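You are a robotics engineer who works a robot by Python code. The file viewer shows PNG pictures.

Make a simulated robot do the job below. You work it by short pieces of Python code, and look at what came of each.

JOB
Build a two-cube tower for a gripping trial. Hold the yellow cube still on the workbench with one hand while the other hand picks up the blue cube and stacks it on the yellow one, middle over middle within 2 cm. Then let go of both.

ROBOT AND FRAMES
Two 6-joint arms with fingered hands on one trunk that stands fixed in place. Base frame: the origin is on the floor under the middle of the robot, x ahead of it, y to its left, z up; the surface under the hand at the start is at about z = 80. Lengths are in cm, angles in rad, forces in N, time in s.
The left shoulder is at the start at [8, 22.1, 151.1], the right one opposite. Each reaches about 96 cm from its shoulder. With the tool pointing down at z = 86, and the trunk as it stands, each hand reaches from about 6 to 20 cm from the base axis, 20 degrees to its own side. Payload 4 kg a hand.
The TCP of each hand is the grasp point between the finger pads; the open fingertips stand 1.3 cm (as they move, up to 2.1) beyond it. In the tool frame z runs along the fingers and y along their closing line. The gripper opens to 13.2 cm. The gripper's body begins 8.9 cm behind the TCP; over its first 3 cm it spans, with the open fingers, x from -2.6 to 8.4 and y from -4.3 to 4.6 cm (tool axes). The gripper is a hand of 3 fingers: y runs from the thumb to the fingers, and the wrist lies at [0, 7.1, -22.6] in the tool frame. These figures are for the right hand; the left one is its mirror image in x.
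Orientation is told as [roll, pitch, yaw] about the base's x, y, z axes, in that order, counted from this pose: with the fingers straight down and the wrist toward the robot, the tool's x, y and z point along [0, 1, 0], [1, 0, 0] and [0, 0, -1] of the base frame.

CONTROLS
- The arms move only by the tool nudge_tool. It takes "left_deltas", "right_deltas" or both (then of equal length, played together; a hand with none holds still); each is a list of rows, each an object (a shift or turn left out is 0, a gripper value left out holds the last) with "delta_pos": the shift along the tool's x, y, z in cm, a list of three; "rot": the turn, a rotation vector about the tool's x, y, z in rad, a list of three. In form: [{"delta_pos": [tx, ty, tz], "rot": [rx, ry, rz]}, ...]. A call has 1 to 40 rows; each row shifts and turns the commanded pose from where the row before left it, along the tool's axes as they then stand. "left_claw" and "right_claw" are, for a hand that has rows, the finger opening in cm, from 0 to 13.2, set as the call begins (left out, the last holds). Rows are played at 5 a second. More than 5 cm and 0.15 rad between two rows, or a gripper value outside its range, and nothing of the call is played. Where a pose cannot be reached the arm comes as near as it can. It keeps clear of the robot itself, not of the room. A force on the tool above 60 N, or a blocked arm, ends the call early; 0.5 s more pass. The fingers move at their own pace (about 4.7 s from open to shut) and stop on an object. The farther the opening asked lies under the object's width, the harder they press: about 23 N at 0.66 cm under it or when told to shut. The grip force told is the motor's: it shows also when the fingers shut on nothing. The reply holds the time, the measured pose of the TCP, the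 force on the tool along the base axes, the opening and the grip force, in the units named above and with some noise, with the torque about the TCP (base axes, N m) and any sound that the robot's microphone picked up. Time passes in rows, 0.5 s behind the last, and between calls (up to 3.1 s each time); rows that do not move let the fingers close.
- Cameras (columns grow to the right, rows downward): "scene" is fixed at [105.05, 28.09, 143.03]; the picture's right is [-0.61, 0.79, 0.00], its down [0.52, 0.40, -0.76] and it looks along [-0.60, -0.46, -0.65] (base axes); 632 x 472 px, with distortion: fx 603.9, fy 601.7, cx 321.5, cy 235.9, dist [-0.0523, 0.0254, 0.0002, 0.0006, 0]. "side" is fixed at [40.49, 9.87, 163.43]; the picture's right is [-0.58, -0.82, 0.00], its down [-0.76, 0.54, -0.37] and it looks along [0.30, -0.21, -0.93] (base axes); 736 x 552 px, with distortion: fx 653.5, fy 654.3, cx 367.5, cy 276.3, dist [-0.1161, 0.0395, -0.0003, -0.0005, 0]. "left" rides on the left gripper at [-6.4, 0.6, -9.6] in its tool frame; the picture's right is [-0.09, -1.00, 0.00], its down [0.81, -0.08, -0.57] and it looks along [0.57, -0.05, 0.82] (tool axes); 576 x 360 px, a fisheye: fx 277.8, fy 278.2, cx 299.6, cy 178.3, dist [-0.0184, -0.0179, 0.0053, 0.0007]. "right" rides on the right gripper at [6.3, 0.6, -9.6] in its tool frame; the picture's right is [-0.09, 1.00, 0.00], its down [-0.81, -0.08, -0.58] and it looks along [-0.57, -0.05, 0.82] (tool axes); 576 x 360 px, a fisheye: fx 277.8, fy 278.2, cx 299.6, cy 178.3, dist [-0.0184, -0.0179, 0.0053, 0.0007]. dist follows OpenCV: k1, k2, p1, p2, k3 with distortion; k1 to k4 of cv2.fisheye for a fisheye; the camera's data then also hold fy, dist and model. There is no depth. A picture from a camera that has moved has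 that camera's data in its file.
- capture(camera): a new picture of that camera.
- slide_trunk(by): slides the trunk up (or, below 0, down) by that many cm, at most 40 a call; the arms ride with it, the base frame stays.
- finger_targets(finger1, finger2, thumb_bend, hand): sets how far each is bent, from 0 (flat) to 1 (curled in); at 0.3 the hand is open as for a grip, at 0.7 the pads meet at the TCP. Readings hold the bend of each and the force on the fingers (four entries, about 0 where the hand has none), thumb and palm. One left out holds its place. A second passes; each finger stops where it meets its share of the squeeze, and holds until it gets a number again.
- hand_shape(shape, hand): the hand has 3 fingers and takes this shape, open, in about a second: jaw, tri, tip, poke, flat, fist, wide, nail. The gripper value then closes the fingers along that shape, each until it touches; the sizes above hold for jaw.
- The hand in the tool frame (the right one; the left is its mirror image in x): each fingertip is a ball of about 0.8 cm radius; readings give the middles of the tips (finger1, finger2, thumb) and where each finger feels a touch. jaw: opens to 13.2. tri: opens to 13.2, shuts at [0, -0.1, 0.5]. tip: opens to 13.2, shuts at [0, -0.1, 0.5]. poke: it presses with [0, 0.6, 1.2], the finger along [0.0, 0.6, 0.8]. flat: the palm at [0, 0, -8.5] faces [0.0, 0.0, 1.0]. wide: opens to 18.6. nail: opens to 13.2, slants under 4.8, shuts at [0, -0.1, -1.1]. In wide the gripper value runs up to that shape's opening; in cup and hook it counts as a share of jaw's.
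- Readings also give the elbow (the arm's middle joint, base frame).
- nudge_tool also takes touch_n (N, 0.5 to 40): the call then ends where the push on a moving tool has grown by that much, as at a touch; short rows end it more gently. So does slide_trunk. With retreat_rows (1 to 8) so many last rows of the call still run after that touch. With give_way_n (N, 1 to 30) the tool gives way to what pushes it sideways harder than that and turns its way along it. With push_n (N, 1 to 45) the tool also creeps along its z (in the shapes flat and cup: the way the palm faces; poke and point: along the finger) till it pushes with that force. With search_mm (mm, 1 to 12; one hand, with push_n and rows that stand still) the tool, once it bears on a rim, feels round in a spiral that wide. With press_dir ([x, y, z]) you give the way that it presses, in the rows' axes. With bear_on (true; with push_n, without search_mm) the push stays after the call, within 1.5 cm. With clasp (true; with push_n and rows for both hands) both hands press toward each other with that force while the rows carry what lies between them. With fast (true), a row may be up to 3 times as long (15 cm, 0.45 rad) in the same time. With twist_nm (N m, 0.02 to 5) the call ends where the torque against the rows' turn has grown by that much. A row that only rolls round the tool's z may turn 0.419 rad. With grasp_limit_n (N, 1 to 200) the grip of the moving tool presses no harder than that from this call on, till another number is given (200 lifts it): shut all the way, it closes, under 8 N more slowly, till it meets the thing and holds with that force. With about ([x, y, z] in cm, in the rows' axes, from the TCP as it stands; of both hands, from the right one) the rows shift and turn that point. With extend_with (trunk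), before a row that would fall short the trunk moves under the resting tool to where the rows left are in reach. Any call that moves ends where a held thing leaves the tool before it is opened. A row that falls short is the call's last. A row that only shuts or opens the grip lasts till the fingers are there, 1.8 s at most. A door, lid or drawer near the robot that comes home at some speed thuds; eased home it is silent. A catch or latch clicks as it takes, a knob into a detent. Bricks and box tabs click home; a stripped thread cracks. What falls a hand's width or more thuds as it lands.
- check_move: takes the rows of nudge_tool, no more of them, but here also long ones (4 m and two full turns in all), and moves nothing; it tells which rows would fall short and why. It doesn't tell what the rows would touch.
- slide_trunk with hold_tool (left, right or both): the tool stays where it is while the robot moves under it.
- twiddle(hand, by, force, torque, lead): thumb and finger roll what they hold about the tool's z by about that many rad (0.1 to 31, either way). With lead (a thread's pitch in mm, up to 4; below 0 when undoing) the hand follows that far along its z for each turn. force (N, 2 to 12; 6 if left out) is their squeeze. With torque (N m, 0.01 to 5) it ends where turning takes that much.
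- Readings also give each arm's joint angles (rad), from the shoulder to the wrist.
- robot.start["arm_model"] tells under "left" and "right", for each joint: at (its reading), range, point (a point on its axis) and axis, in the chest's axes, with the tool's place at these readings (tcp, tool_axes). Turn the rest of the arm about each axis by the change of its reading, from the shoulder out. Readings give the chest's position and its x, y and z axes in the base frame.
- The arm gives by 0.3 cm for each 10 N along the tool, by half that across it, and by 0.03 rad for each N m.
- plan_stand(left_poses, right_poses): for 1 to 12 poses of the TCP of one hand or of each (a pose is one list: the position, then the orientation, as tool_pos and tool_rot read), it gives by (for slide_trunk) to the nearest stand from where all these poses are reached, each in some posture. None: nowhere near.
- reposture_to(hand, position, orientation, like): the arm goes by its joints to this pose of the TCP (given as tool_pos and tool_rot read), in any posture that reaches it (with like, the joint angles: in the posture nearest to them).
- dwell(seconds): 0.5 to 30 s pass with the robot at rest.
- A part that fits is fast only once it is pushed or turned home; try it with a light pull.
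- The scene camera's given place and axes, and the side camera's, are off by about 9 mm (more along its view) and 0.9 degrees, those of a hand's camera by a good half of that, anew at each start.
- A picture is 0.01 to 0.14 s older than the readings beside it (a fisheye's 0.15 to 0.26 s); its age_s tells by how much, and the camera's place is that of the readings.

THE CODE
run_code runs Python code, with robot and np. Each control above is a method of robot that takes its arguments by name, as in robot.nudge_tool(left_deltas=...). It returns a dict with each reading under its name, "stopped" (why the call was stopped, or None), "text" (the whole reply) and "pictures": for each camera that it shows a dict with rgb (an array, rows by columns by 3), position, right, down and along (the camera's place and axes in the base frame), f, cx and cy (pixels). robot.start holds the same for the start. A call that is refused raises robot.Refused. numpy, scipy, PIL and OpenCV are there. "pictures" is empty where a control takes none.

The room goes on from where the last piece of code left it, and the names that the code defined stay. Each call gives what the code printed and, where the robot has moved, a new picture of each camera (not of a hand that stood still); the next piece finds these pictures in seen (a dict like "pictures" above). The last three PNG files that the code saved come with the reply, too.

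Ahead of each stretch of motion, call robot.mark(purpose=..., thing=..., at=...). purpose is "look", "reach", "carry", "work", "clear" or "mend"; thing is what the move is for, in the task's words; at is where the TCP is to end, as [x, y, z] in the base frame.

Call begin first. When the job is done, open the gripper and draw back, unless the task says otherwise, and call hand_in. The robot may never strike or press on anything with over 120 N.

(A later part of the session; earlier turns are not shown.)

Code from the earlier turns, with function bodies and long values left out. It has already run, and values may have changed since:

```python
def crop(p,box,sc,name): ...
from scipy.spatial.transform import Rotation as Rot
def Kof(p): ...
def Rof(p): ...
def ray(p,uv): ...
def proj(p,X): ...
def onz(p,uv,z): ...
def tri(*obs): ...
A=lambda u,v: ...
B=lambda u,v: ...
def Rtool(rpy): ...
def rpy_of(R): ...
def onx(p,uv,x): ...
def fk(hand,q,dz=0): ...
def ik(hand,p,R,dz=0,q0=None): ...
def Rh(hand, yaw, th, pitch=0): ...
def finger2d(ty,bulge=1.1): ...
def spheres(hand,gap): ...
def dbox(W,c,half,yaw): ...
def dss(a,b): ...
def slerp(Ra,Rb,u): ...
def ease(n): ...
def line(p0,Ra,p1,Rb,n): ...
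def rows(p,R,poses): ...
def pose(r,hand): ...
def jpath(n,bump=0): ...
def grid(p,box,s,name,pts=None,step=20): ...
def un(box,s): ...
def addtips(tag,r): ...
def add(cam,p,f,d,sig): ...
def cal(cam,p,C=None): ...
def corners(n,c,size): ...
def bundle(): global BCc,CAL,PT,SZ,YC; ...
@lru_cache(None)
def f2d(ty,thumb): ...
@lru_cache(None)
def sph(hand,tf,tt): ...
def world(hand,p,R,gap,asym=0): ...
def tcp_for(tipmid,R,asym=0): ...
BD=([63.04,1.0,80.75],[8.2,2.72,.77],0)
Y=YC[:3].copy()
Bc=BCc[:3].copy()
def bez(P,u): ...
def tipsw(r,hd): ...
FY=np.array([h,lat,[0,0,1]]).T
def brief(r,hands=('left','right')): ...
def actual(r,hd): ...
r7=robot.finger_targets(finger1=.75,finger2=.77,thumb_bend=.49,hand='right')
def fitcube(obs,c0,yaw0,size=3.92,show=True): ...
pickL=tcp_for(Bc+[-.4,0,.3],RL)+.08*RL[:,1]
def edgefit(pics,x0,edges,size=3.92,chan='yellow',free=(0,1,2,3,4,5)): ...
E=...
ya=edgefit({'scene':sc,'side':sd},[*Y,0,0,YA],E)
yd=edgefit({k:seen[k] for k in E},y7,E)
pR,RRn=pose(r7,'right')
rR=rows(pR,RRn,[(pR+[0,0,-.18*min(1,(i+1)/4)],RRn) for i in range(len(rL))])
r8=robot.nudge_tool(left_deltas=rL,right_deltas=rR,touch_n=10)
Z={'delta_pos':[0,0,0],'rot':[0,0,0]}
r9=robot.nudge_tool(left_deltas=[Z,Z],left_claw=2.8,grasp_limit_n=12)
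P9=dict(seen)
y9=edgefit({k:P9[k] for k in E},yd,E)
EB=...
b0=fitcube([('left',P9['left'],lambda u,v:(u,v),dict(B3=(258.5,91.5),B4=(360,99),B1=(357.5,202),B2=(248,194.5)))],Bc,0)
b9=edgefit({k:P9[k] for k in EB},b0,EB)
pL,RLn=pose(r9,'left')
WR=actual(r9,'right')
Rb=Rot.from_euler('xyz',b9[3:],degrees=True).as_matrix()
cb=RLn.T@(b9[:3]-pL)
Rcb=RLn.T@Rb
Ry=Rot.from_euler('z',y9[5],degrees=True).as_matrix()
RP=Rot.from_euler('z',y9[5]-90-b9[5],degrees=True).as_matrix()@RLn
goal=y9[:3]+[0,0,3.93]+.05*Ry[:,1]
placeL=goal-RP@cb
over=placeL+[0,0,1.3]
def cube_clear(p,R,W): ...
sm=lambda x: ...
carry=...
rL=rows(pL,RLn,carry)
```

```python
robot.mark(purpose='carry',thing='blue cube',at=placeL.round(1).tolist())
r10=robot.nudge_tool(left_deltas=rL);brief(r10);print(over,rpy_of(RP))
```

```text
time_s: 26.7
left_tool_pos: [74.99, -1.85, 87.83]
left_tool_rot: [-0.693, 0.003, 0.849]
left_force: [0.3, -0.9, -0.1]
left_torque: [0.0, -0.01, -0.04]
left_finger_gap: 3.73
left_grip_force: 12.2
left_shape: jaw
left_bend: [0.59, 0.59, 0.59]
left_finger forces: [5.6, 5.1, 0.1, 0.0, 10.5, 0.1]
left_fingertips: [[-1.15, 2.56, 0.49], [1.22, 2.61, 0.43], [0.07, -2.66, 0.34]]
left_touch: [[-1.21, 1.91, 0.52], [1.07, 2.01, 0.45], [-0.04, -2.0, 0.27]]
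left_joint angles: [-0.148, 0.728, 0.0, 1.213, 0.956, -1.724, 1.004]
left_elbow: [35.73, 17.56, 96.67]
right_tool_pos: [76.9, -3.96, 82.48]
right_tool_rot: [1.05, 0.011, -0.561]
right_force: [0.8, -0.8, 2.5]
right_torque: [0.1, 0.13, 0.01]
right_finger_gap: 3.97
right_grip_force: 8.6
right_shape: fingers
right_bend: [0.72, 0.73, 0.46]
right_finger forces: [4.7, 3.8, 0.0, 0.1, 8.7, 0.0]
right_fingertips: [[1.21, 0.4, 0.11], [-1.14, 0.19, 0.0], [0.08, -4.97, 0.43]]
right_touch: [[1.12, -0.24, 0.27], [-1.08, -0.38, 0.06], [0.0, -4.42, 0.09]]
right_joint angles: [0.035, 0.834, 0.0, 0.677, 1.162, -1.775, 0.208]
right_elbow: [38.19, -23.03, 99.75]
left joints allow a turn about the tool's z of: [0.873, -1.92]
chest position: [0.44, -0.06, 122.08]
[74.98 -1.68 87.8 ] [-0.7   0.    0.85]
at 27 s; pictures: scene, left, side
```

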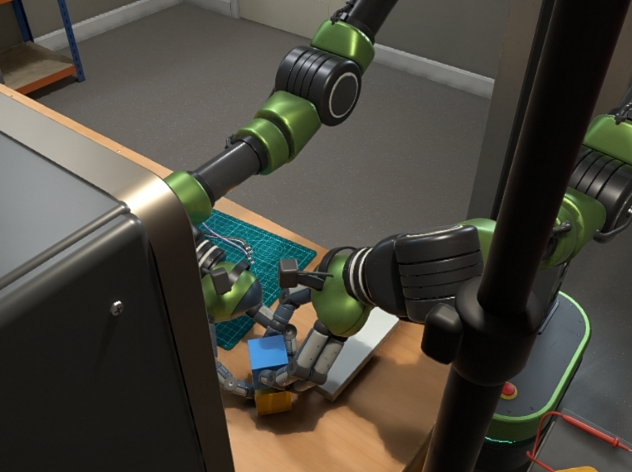

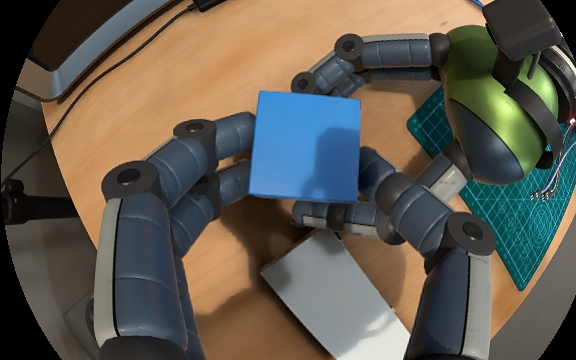

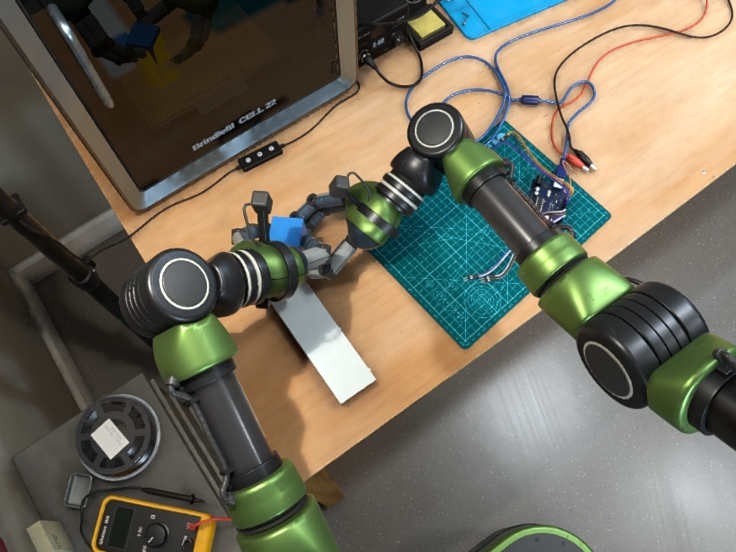

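```python
P10=dict(seen);P10['right']=robot.capture(camera='right')['pictures']['right']
pL,RLn=pose(r10,'left');bp=pL+RLn@cb;print('predicted',bp,Rot.from_matrix(RLn@Rcb).as_euler('xyz',degrees=True))
ET={'scene':[('1','2'),('2','3'),('3','4'),('4','1'),('4','4b')],'side':[('1','2'),('3','4'),('4','1')]}
b10=edgefit({k:P10[k] for k in ET},[*bp,0,0,y9[5]],ET)
print('offset in yellow axes',(b10[:3]-y9[:3])@Ry)
def cpts(x):
    R=Rot.from_euler('xyz',x[3:6],degrees=True).as_matrix();return [x[:3]+R@v for v in corners('Y',np.zeros(4),3.92).values()]
cp=cpts(b10)+cpts(y9)
grid(P10['scene'],(215,310,335,425),8,'a.png',proj(cal('scene',P10['scene']),cp));grid(P10['side'],(240,190,350,290),8,'b.png',proj(cal('side',P10['side']),cp));grid(P10['right'],(0,0,576,360),2,'c.png',proj(cal('right',P10['right']),cp))
```

```text
predicted [75.23 -2.41 87.24] [ -1.75  -0.63 -40.73]
[75.31 -2.32 87.17  0.08  2.35 49.23] rms px 0.37
offset in yellow axes [-0.01 -0.07  5.19]
at 27 s; pictures: a.png, b.png, c.png
```

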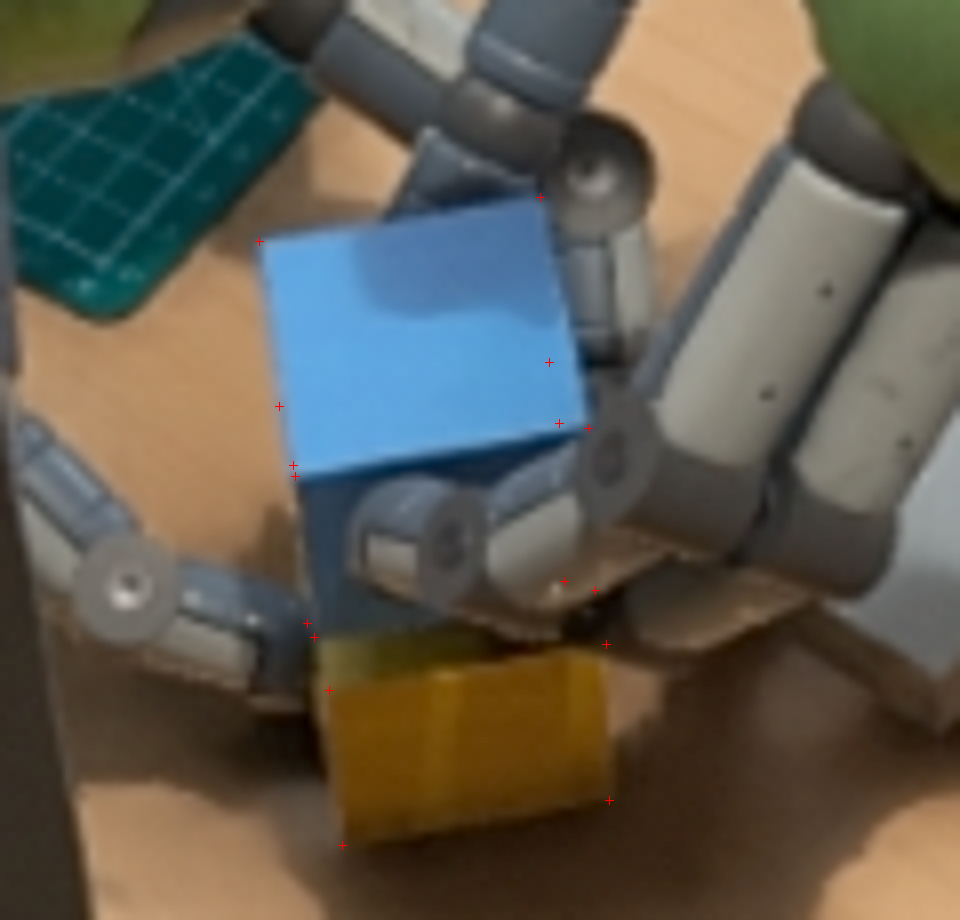

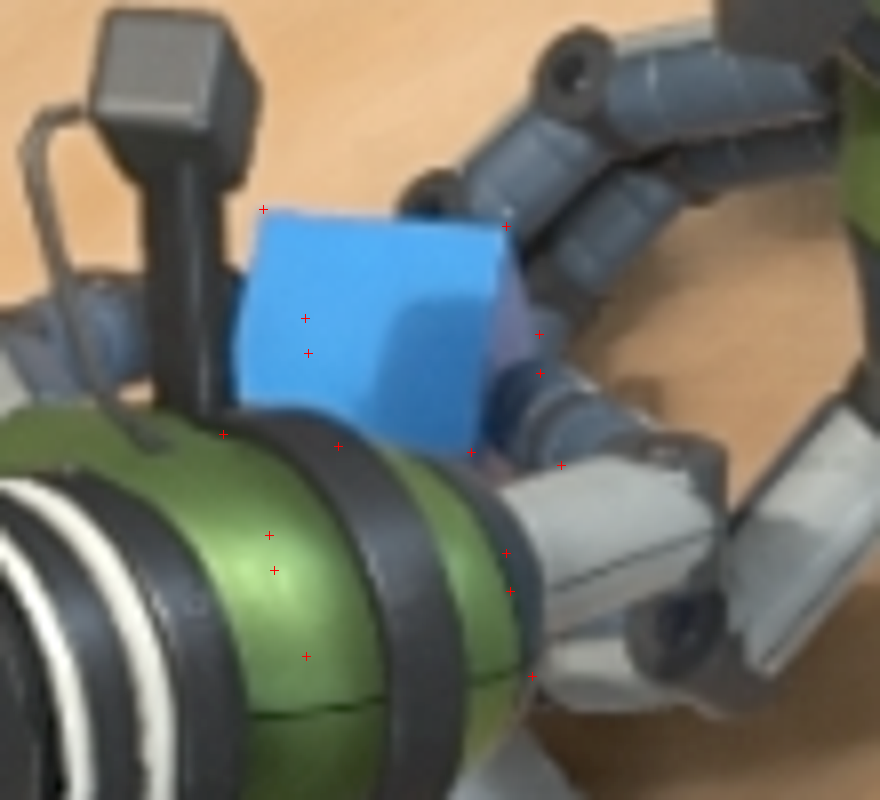

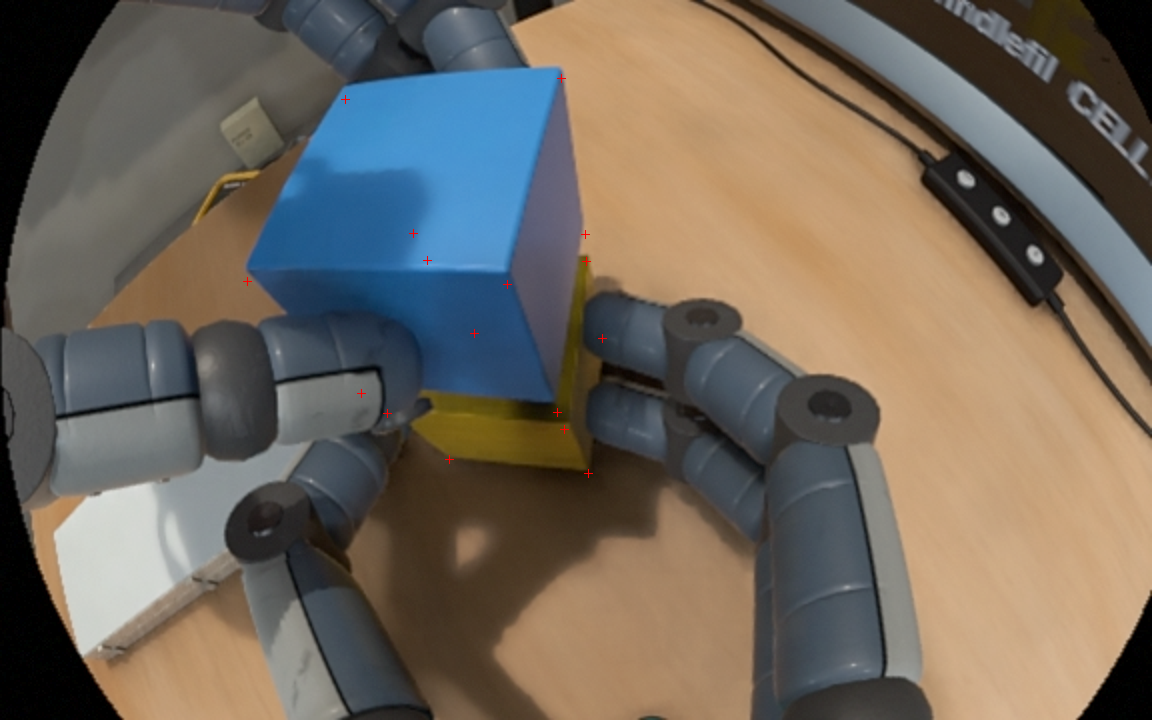

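```python
RP2=Rot.from_rotvec(-np.radians(2)*Ry[:,1]).as_matrix()@RLn
c0=pL+RLn@cb;down=[]
for d,u in [(.2,.25),(.5,.6),(.8,.9),(1.0,1),(1.15,1),(1.27,1),(1.37,1),(1.45,1)]:
    R=slerp(RLn,RP2,u);down.append((c0+u*.13*Ry[:,1]-[0,0,d]-R@cb,R))
robot.mark(purpose='carry',thing='blue cube',at=down[-2][0].round(1).tolist())
r11=robot.nudge_tool(left_deltas=rows(pL,RLn,down),touch_n=3);brief(r11);print(r11['stopped'],down[-1][0])
```

```text
time_s: 29.0
left_tool_pos: [74.67, -1.73, 86.65]
left_tool_rot: [-0.695, -0.026, 0.849]
left_force: [0.1, 0.0, 1.8]
left_torque: [0.0, 0.04, 0.0]
left_finger_gap: 3.74
left_grip_force: 12.1
left_shape: jaw
left_bend: [0.6, 0.6, 0.59]
left_finger forces: [5.9, 5.0, 0.0, 0.1, 10.6, 0.0]
left_fingertips: [[-1.11, 2.52, 0.38], [1.2, 2.46, 0.36], [-0.05, -2.73, 0.34]]
left_touch: [[-1.21, 2.02, 0.36], [1.18, 1.89, 0.49], [-0.04, -2.04, 0.41]]
left_joint angles: [-0.154, 0.703, 0.0, 1.227, 0.929, -1.709, 0.977]
left_elbow: [34.86, 17.76, 95.89]
right_tool_pos: [76.89, -3.97, 82.49]
right_tool_rot: [1.05, 0.01, -0.561]
right_force: [0.1, 1.3, 2.9]
right_torque: [0.08, 0.07, 0.01]
right_finger_gap: 3.99
right_grip_force: 9.0
right_shape: fingers
right_bend: [0.72, 0.73, 0.46]
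right_finger forces: [4.6, 4.0, 0.0, 0.0, 8.7, 0.0]
right_fingertips: [[1.21, 0.4, 0.11], [-1.14, 0.19, 0.0], [0.08, -4.97, 0.43]]
right_touch: [[1.23, -0.16, 0.27], [-1.16, -0.43, 0.15], [0.03, -4.31, 0.09]]
right_joint angles: [0.035, 0.834, 0.0, 0.677, 1.162, -1.775, 0.208]
right_elbow: [38.19, -23.03, 99.75]
left joints allow a turn about the tool's z of: [4.189, -1.92]
chest position: [0.42, -0.05, 122.08]
stopped in row 8 (left hand): the force on the tool changed by as much as was asked; the commanded pose now lies on the row's line, as far along as the tool got
stopped in row 8 (left hand): the force on the tool changed by as much as was asked; the commanded pose now lies on the row's line, as far along as the tool got [74.88 -1.78 86.39]
at 29 s; pictures: scene, left, side
```

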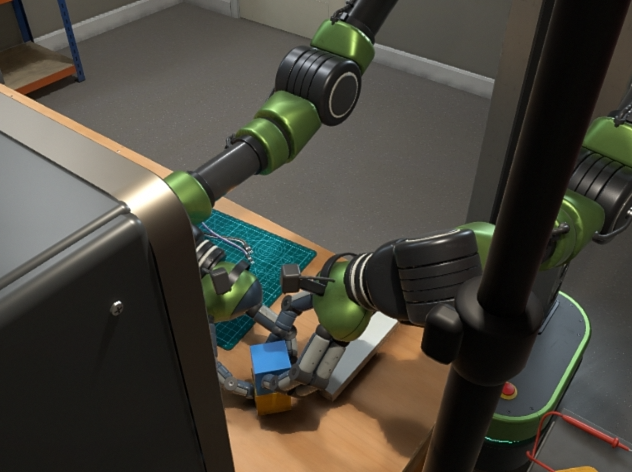

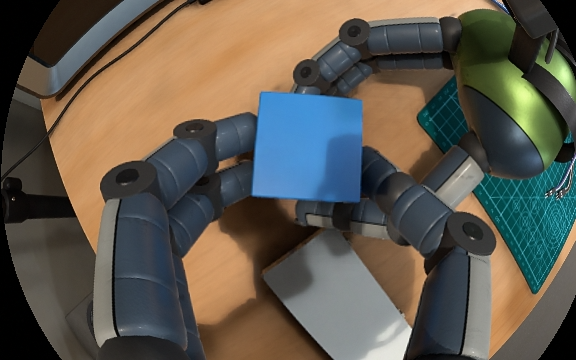

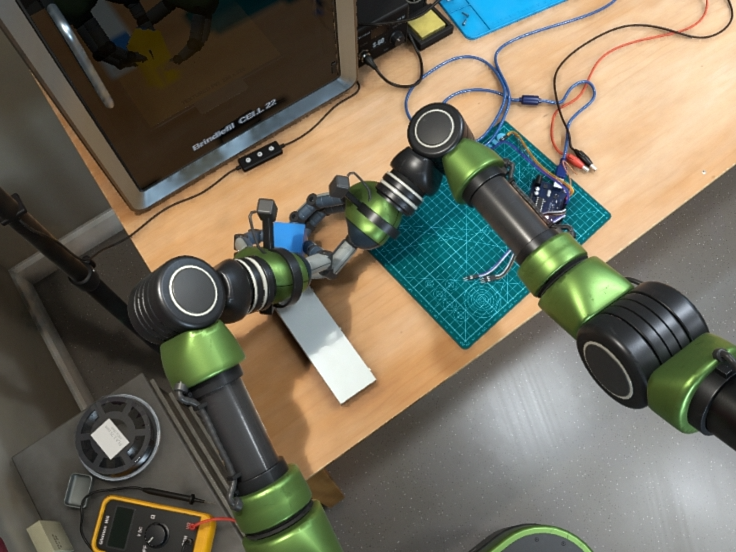

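```python
P11=dict(seen);P11['right']=robot.capture(camera='right')['pictures']['right']
pL,RLn=pose(r11,'left');pR,RRn=pose(r11,'right');WR=actual(r11,'right')
b11=edgefit({k:P11[k] for k in ET},[*(pL+RLn@cb),0,0,y9[5]],ET);print('offset in yellow axes',(b11[:3]-y9[:3])@Ry)
grid(P11['right'],(100,30,450,280),3,'c.png')
outL=pL-11*RLn[:,2];PLo=[(pL,RLn)]*3+line(pL,RLn,outL,RLn,10)
print(outL,min(dss(world('left',p,R,5.8),WR) for p,R in PLo),min(dbox(world('left',p,R,5.8),b11[:3],1.97,b11[5]).min() for p,R in PLo))
rL=rows(pL,RLn,PLo)
hy=Ry[:,0];ly=Ry[:,1];WL=world('left',outL,RLn,5.8)
outR=pR-10.5*hy+.5*ly+[0,0,4];PRo=[(pR,RRn)]*3+line(pR,RRn,outR,RRn,10)
for g in(9.6,10,10.5):
    Ws=[world('right',p,R,g) for p,R in PRo]
    print(g,'tower %.2f board %.2f left %.2f'%(min(dbox(W,y9[:3]+[0,0,2],[2,2,4],y9[5]).min() for W in Ws),min(dbox(W,*BD).min() for W in Ws),min(dss(W,WL) for W in Ws)))
print(ik('left',outL,RLn,-29,r11['left_joint angles']),ik('right',outR,RRn,-29,r11['right_joint angles']))
```

```text
[75.14 -2.36 85.96 -3.38  0.18 51.03] rms px 0.54
offset in yellow axes [-0.15  0.04  3.98]
[69.24  2.76 95.1 ] 0.8059889112048728 0.7238995491628324
9.6 tower 0.34 board 0.49 left 8.60
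10 tower 0.48 board 0.39 left 8.60
10.5 tower 0.65 board 0.27 left 8.60
(array([-0.09,  0.65,  0.  ,  1.59,  1.02, -1.93,  1.21]), 1.2030140748123421e-11) (array([ 0.17,  0.59,  0.  ,  1.22,  1.25, -2.01,  0.46]), 0.07264769491049528)
at 29 s; pictures: c.png
```

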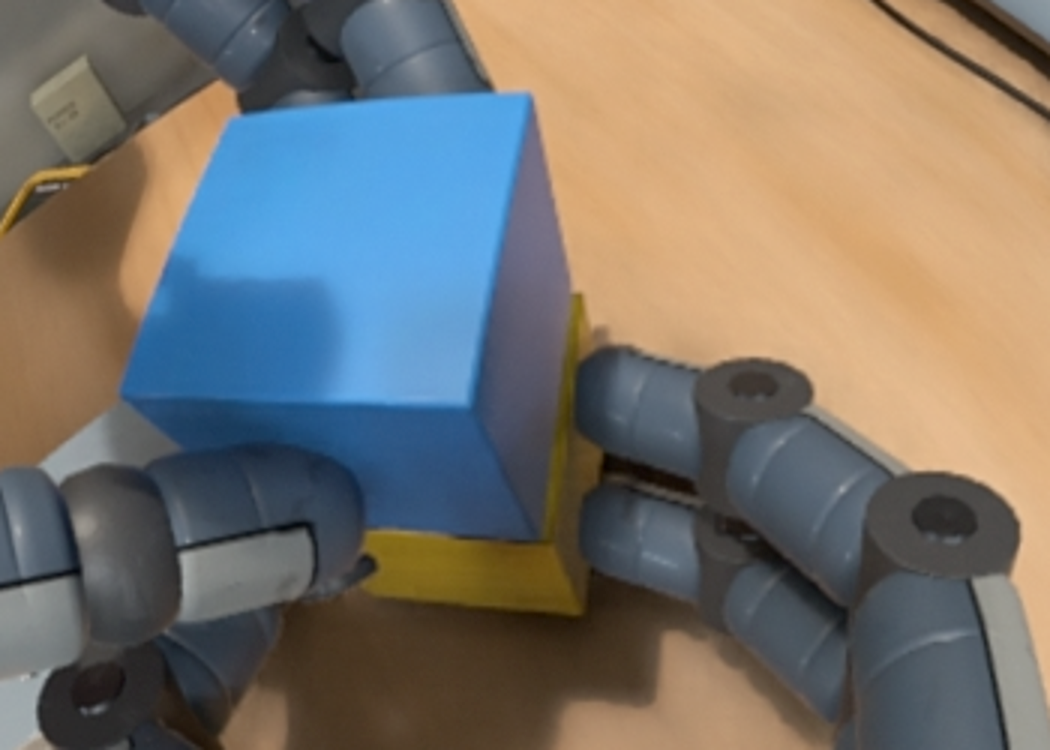

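```python
outL=pL-11*RLn[:,2]+2*ly;PLo=[(pL,RLn)]*3+[(bez([pL,pL-5*RLn[:,2],outL],u),RLn) for u in ease(10)]
print(min(dss(world('left',p,R,5.8),WR) for p,R in PLo),ik('left',outL,RLn,-29,r11['left_joint angles']))
robot.mark(purpose='clear',thing='blue cube',at=outL.round(1).tolist())
r12=robot.nudge_tool(left_deltas=rows(pL,RLn,PLo),left_claw=6.0);brief(r12)
```

```text
0.8059889112048728 (array([-0.07,  0.61,  0.  ,  1.65,  1.04, -1.96,  1.23]), 3.3416402168297626e-14)
time_s: 33.6
left_tool_pos: [67.74, 4.05, 95.0]
left_tool_rot: [-0.697, -0.028, 0.85]
left_force: [0.2, 0.3, -0.5]
left_torque: [0.0, 0.0, 0.0]
left_finger_gap: 5.97
left_grip_force: 0.0
left_shape: jaw
left_bend: [0.52, 0.52, 0.52]
left_finger forces: [0.1, 0.0, 0.0, 0.1, 0.0, 0.1]
left_fingertips: [[-1.22, 3.83, 0.51], [1.18, 3.81, 0.57], [0.02, -3.89, 0.38]]
left_joint angles: [-0.066, 0.606, 0.0, 1.67, 1.038, -1.963, 1.232]
left_elbow: [32.6, 20.15, 93.26]
right_tool_pos: [76.9, -3.97, 82.49]
right_tool_rot: [1.05, 0.008, -0.561]
right_force: [-0.2, 0.1, 1.8]
right_torque: [0.05, 0.05, -0.01]
right_finger_gap: 3.99
right_grip_force: 8.5
right_shape: fingers
right_bend: [0.72, 0.73, 0.46]
right_finger forces: [4.8, 3.8, 0.1, 0.1, 8.8, 0.0]
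right_fingertips: [[1.21, 0.4, 0.11], [-1.14, 0.19, 0.0], [0.08, -4.97, 0.43]]
right_touch: [[1.19, -0.17, 0.29], [-1.11, -0.38, 0.17], [-0.05, -4.25, 0.01]]
right_joint angles: [0.035, 0.834, 0.0, 0.677, 1.162, -1.775, 0.208]
right_elbow: [38.19, -23.03, 99.75]
left joints allow a turn about the tool's z of: [0.0, -1.745]
chest position: [0.42, -0.03, 122.08]
at 34 s; pictures: scene, left, side
```

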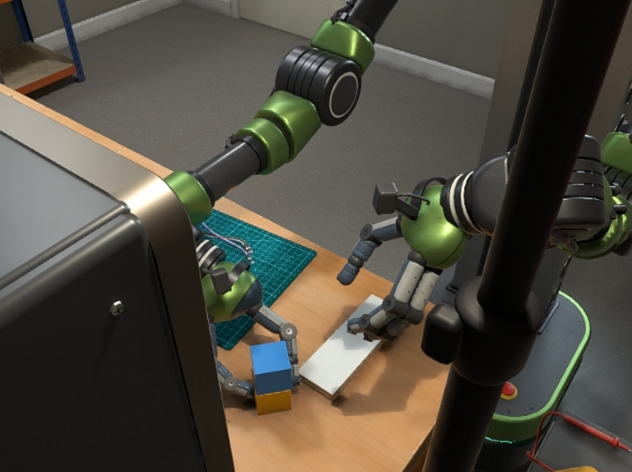

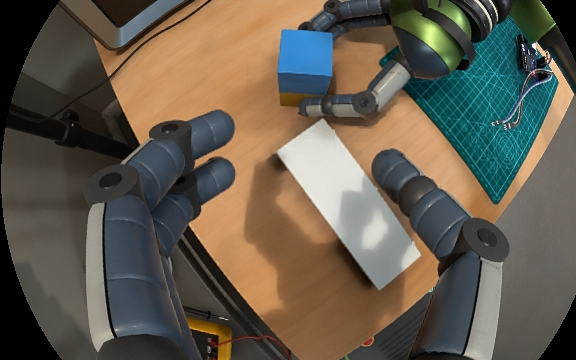

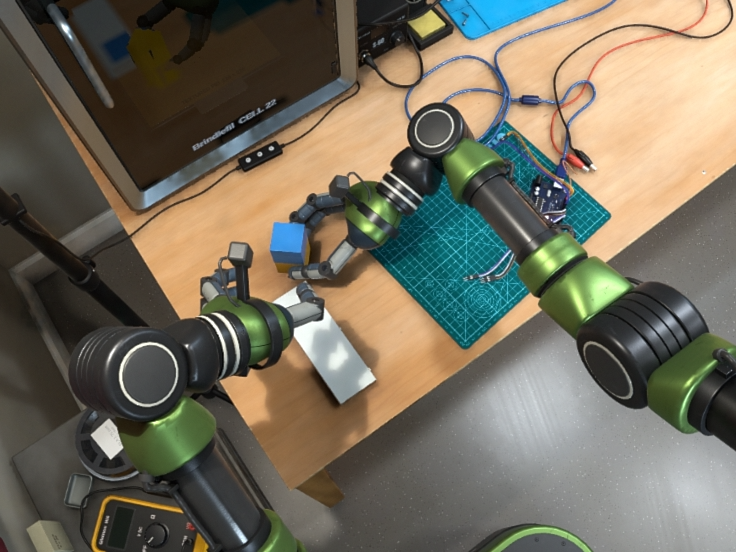

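```python
pR,RRn=pose(r12,'right');WL=actual(r12,'left')
outR=pR-12*hy-2*ly+[0,0,6.5];Rout=Rot.from_euler('z',-10,degrees=True).as_matrix()@RRn
PRo=[(bez([pR,pR-6*hy+.3*ly+[0,0,4],outR],u),slerp(RRn,Rout,sm((u-.25)/.75))) for u in ease(12)]
Ws=[world('right',p,R,6.2,1.85) for p,R in [(pR,RRn)]+PRo]
cl=(min(dbox(W,y9[:3]+[0,0,2],[2,2,4],y9[5]).min() for W in Ws),min(dbox(W,*BD).min() for W in Ws),min(dss(W,WL) for W in Ws));print(cl,outR)
rR=rows(pR,RRn,PRo);ck=robot.check_move(right_deltas=rR)['text'];print(ck)
if min(cl)>.3 and 'every row is in reach' in ck:
    robot.mark(purpose='clear',thing='yellow cube',at=outR.round(1).tolist())
    r13=robot.finger_targets(finger1=.4,finger2=.4,thumb_bend=.405,hand='right');brief(r13,['right'])
    t=(tipsw(r13,'right')-y9[:3])@Ry;print(t)
    if t[2,1]>3.15 and t[:2,1].max()<-3.3:
        r14=robot.nudge_tool(right_deltas=rR);brief(r14)
```

```text
(np.float64(0.4396873744859886), np.float64(0.4578023048035792), np.float64(9.194344344507632)) [ 70.64 -14.4   88.99]
every row is in reach
right fingertips at the last pose, as now bent (base frame): [[71.4, -14.1, 89.8], [70.3, -14.9, 87.9], [67.1, -10.8, 88.7]]
time_s: 35.0
right_tool_pos: [76.91, -3.96, 82.45]
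right_tool_rot: [1.048, 0.009, -0.56]
right_force: [-0.7, -0.4, -0.1]
right_mean force: [0.03, 0.0, 0.39]
right_torque: [-0.05, 0.01, 0.01]
right_finger_gap: 7.33
right_grip_force: 0.1
right_shape: fingers
right_bend: [0.56, 0.58, 0.4]
right_finger forces: [0.0, 0.0, 0.0, 0.1, 0.0, 0.0]
right_fingertips: [[1.14, 2.92, 0.94], [-1.18, 2.69, 0.72], [-0.07, -5.91, 0.51]]
right_joint angles: [0.035, 0.834, 0.0, 0.679, 1.161, -1.773, 0.208]
right_elbow: [38.19, -23.03, 99.75]
chest position: [0.44, -0.04, 122.08]
[[ 1.58 -5.04  0.96]
 [ 0.21 -4.99 -0.94]
 [-0.67  3.56  0.21]]
time_s: 38.6
left_tool_pos: [67.82, 4.08, 94.96]
left_tool_rot: [-0.697, -0.028, 0.85]
left_force: [0.4, -0.8, 0.2]
left_torque: [0.0, 0.0, 0.01]
left_finger_gap: 5.97
left_grip_force: 0.1
left_shape: jaw
left_bend: [0.52, 0.52, 0.52]
left_finger forces: [0.0, 0.0, 0.0, 0.0, 0.1, 0.1]
left_fingertips: [[-1.22, 3.83, 0.51], [1.18, 3.81, 0.57], [0.02, -3.89, 0.38]]
left_joint angles: [-0.068, 0.606, 0.0, 1.67, 1.038, -1.963, 1.232]
left_elbow: [32.6, 20.15, 93.26]
right_tool_pos: [70.7, -14.4, 88.92]
right_tool_rot: [1.047, 0.011, -0.731]
right_force: [0.1, 0.4, 0.2]
right_torque: [-0.02, -0.01, 0.02]
right_finger_gap: 10.17
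right_grip_force: 0.0
right_shape: fingers
right_bend: [0.4, 0.4, 0.4]
right_finger forces: [0.0, 0.1, 0.1, 0.1, 0.0, 0.0]
right_fingertips: [[1.23, 5.78, 0.6], [-1.24, 5.74, 0.47], [-0.07, -5.91, 0.51]]
right_joint angles: [0.209, 0.539, 0.0, 1.391, 1.278, -1.927, 0.616]
right_elbow: [29.67, -26.99, 91.63]
right joints allow a turn about the tool's z of: [2.269, -0.349]
chest position: [0.4, -0.07, 122.08]
at 39 s; pictures: scene, right, side
```

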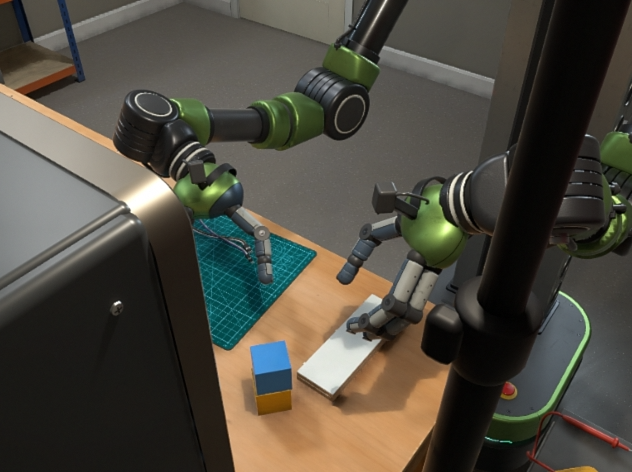

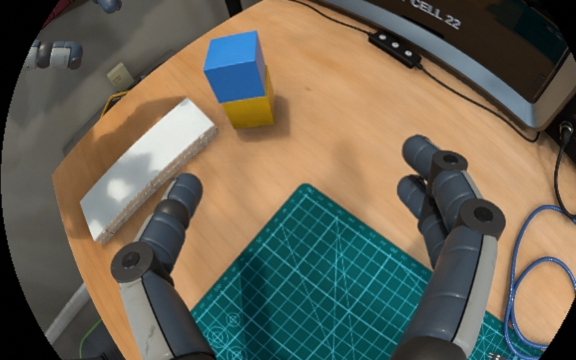

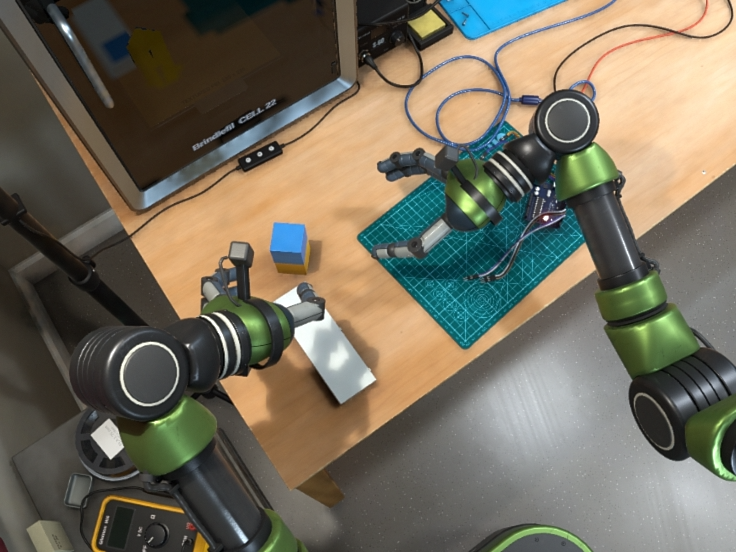

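```python
PF={k:robot.capture(camera=k)['pictures'][k] for k in('scene','side')}
T=[('1','2'),('2','3'),('3','4'),('4','1')]
bf=edgefit(PF,[*b11[:3],0,0,b11[5]],{'scene':T+[('4','4b'),('3','3b')],'side':T},free=(0,1,2,5))
yf=edgefit(PF,[*y9[:3],0,0,y9[5]],{'scene':[('3b','4b'),('3','3b'),('4','4b')],'side':[('2b','3b'),('3','3b')]},free=(0,1,5))
print('offset',bf[:3]-yf[:3],np.linalg.norm((bf-yf)[:2]),'yellow moved',np.linalg.norm((yf-ya)[:2]))
print('hand clearance',[dbox(actual(r14,hd),yf[:3]+[0,0,2],[2,2,4],yf[5]).min() for hd in('left','right')])
cp=cpts(bf)+cpts(yf)+[PT[k] for k in('W1','W2','W3','W4')]
grid(PF['scene'],(230,280,420,430),6,'a.png',proj(cal('scene',PF['scene']),cp));grid(PF['side'],(250,210,400,415),5,'b.png',proj(cal('side',PF['side']),cp))
```

```text
[75.08 -2.18 85.97  0.    0.   49.47] rms px 0.37
[75.2  -2.23 81.98  0.    0.   48.31] rms px 0.23
offset [-0.11  0.06  3.99] 0.1251422738031545 yellow moved 0.4781421932812673
hand clearance [np.float64(9.250441176552721), np.float64(8.941566297276925)]
at 39 s; pictures: a.png, b.png
```

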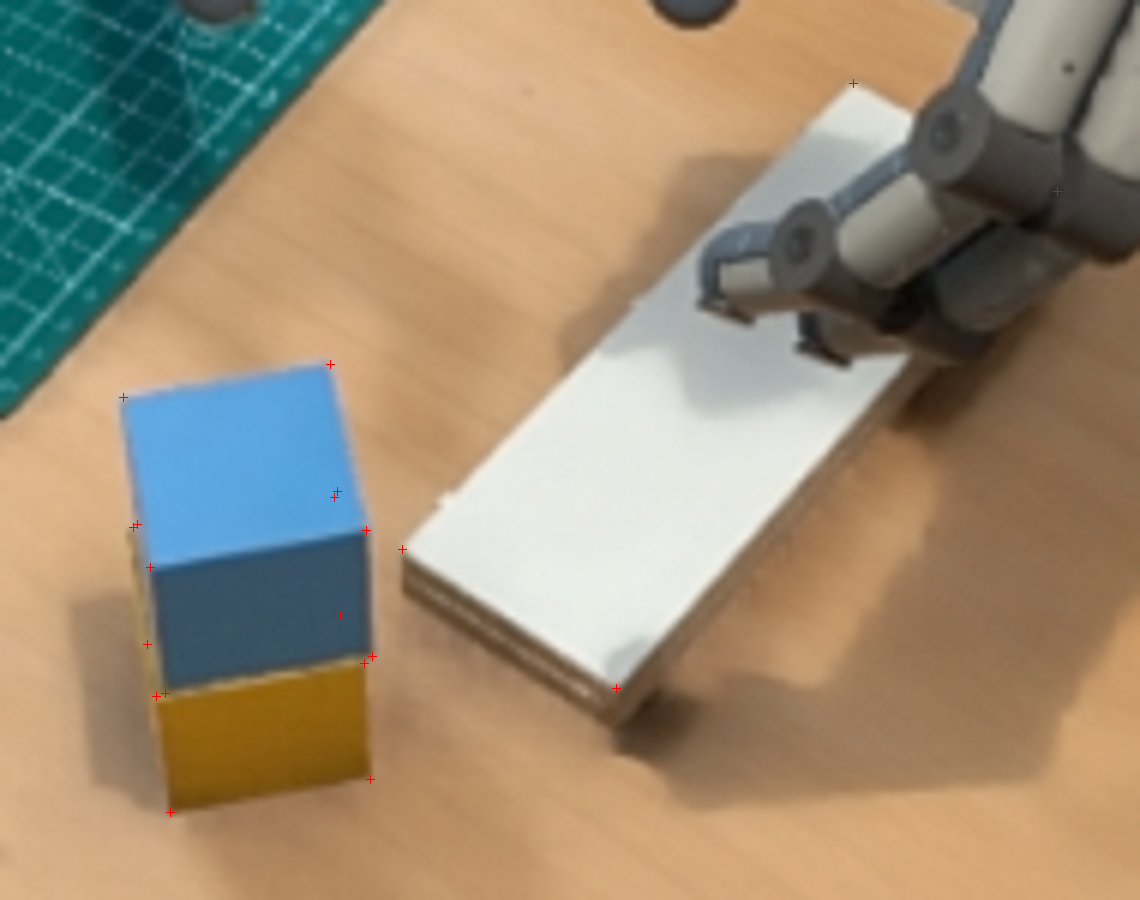

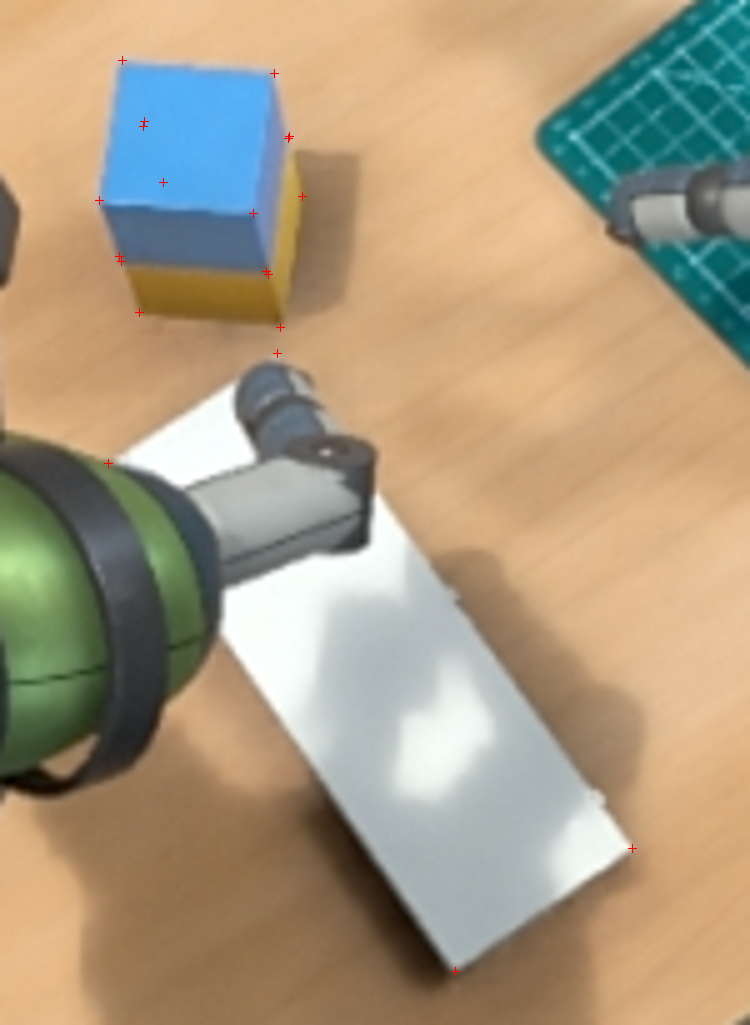

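Request:
hand_in()

```text
Handed in.
```

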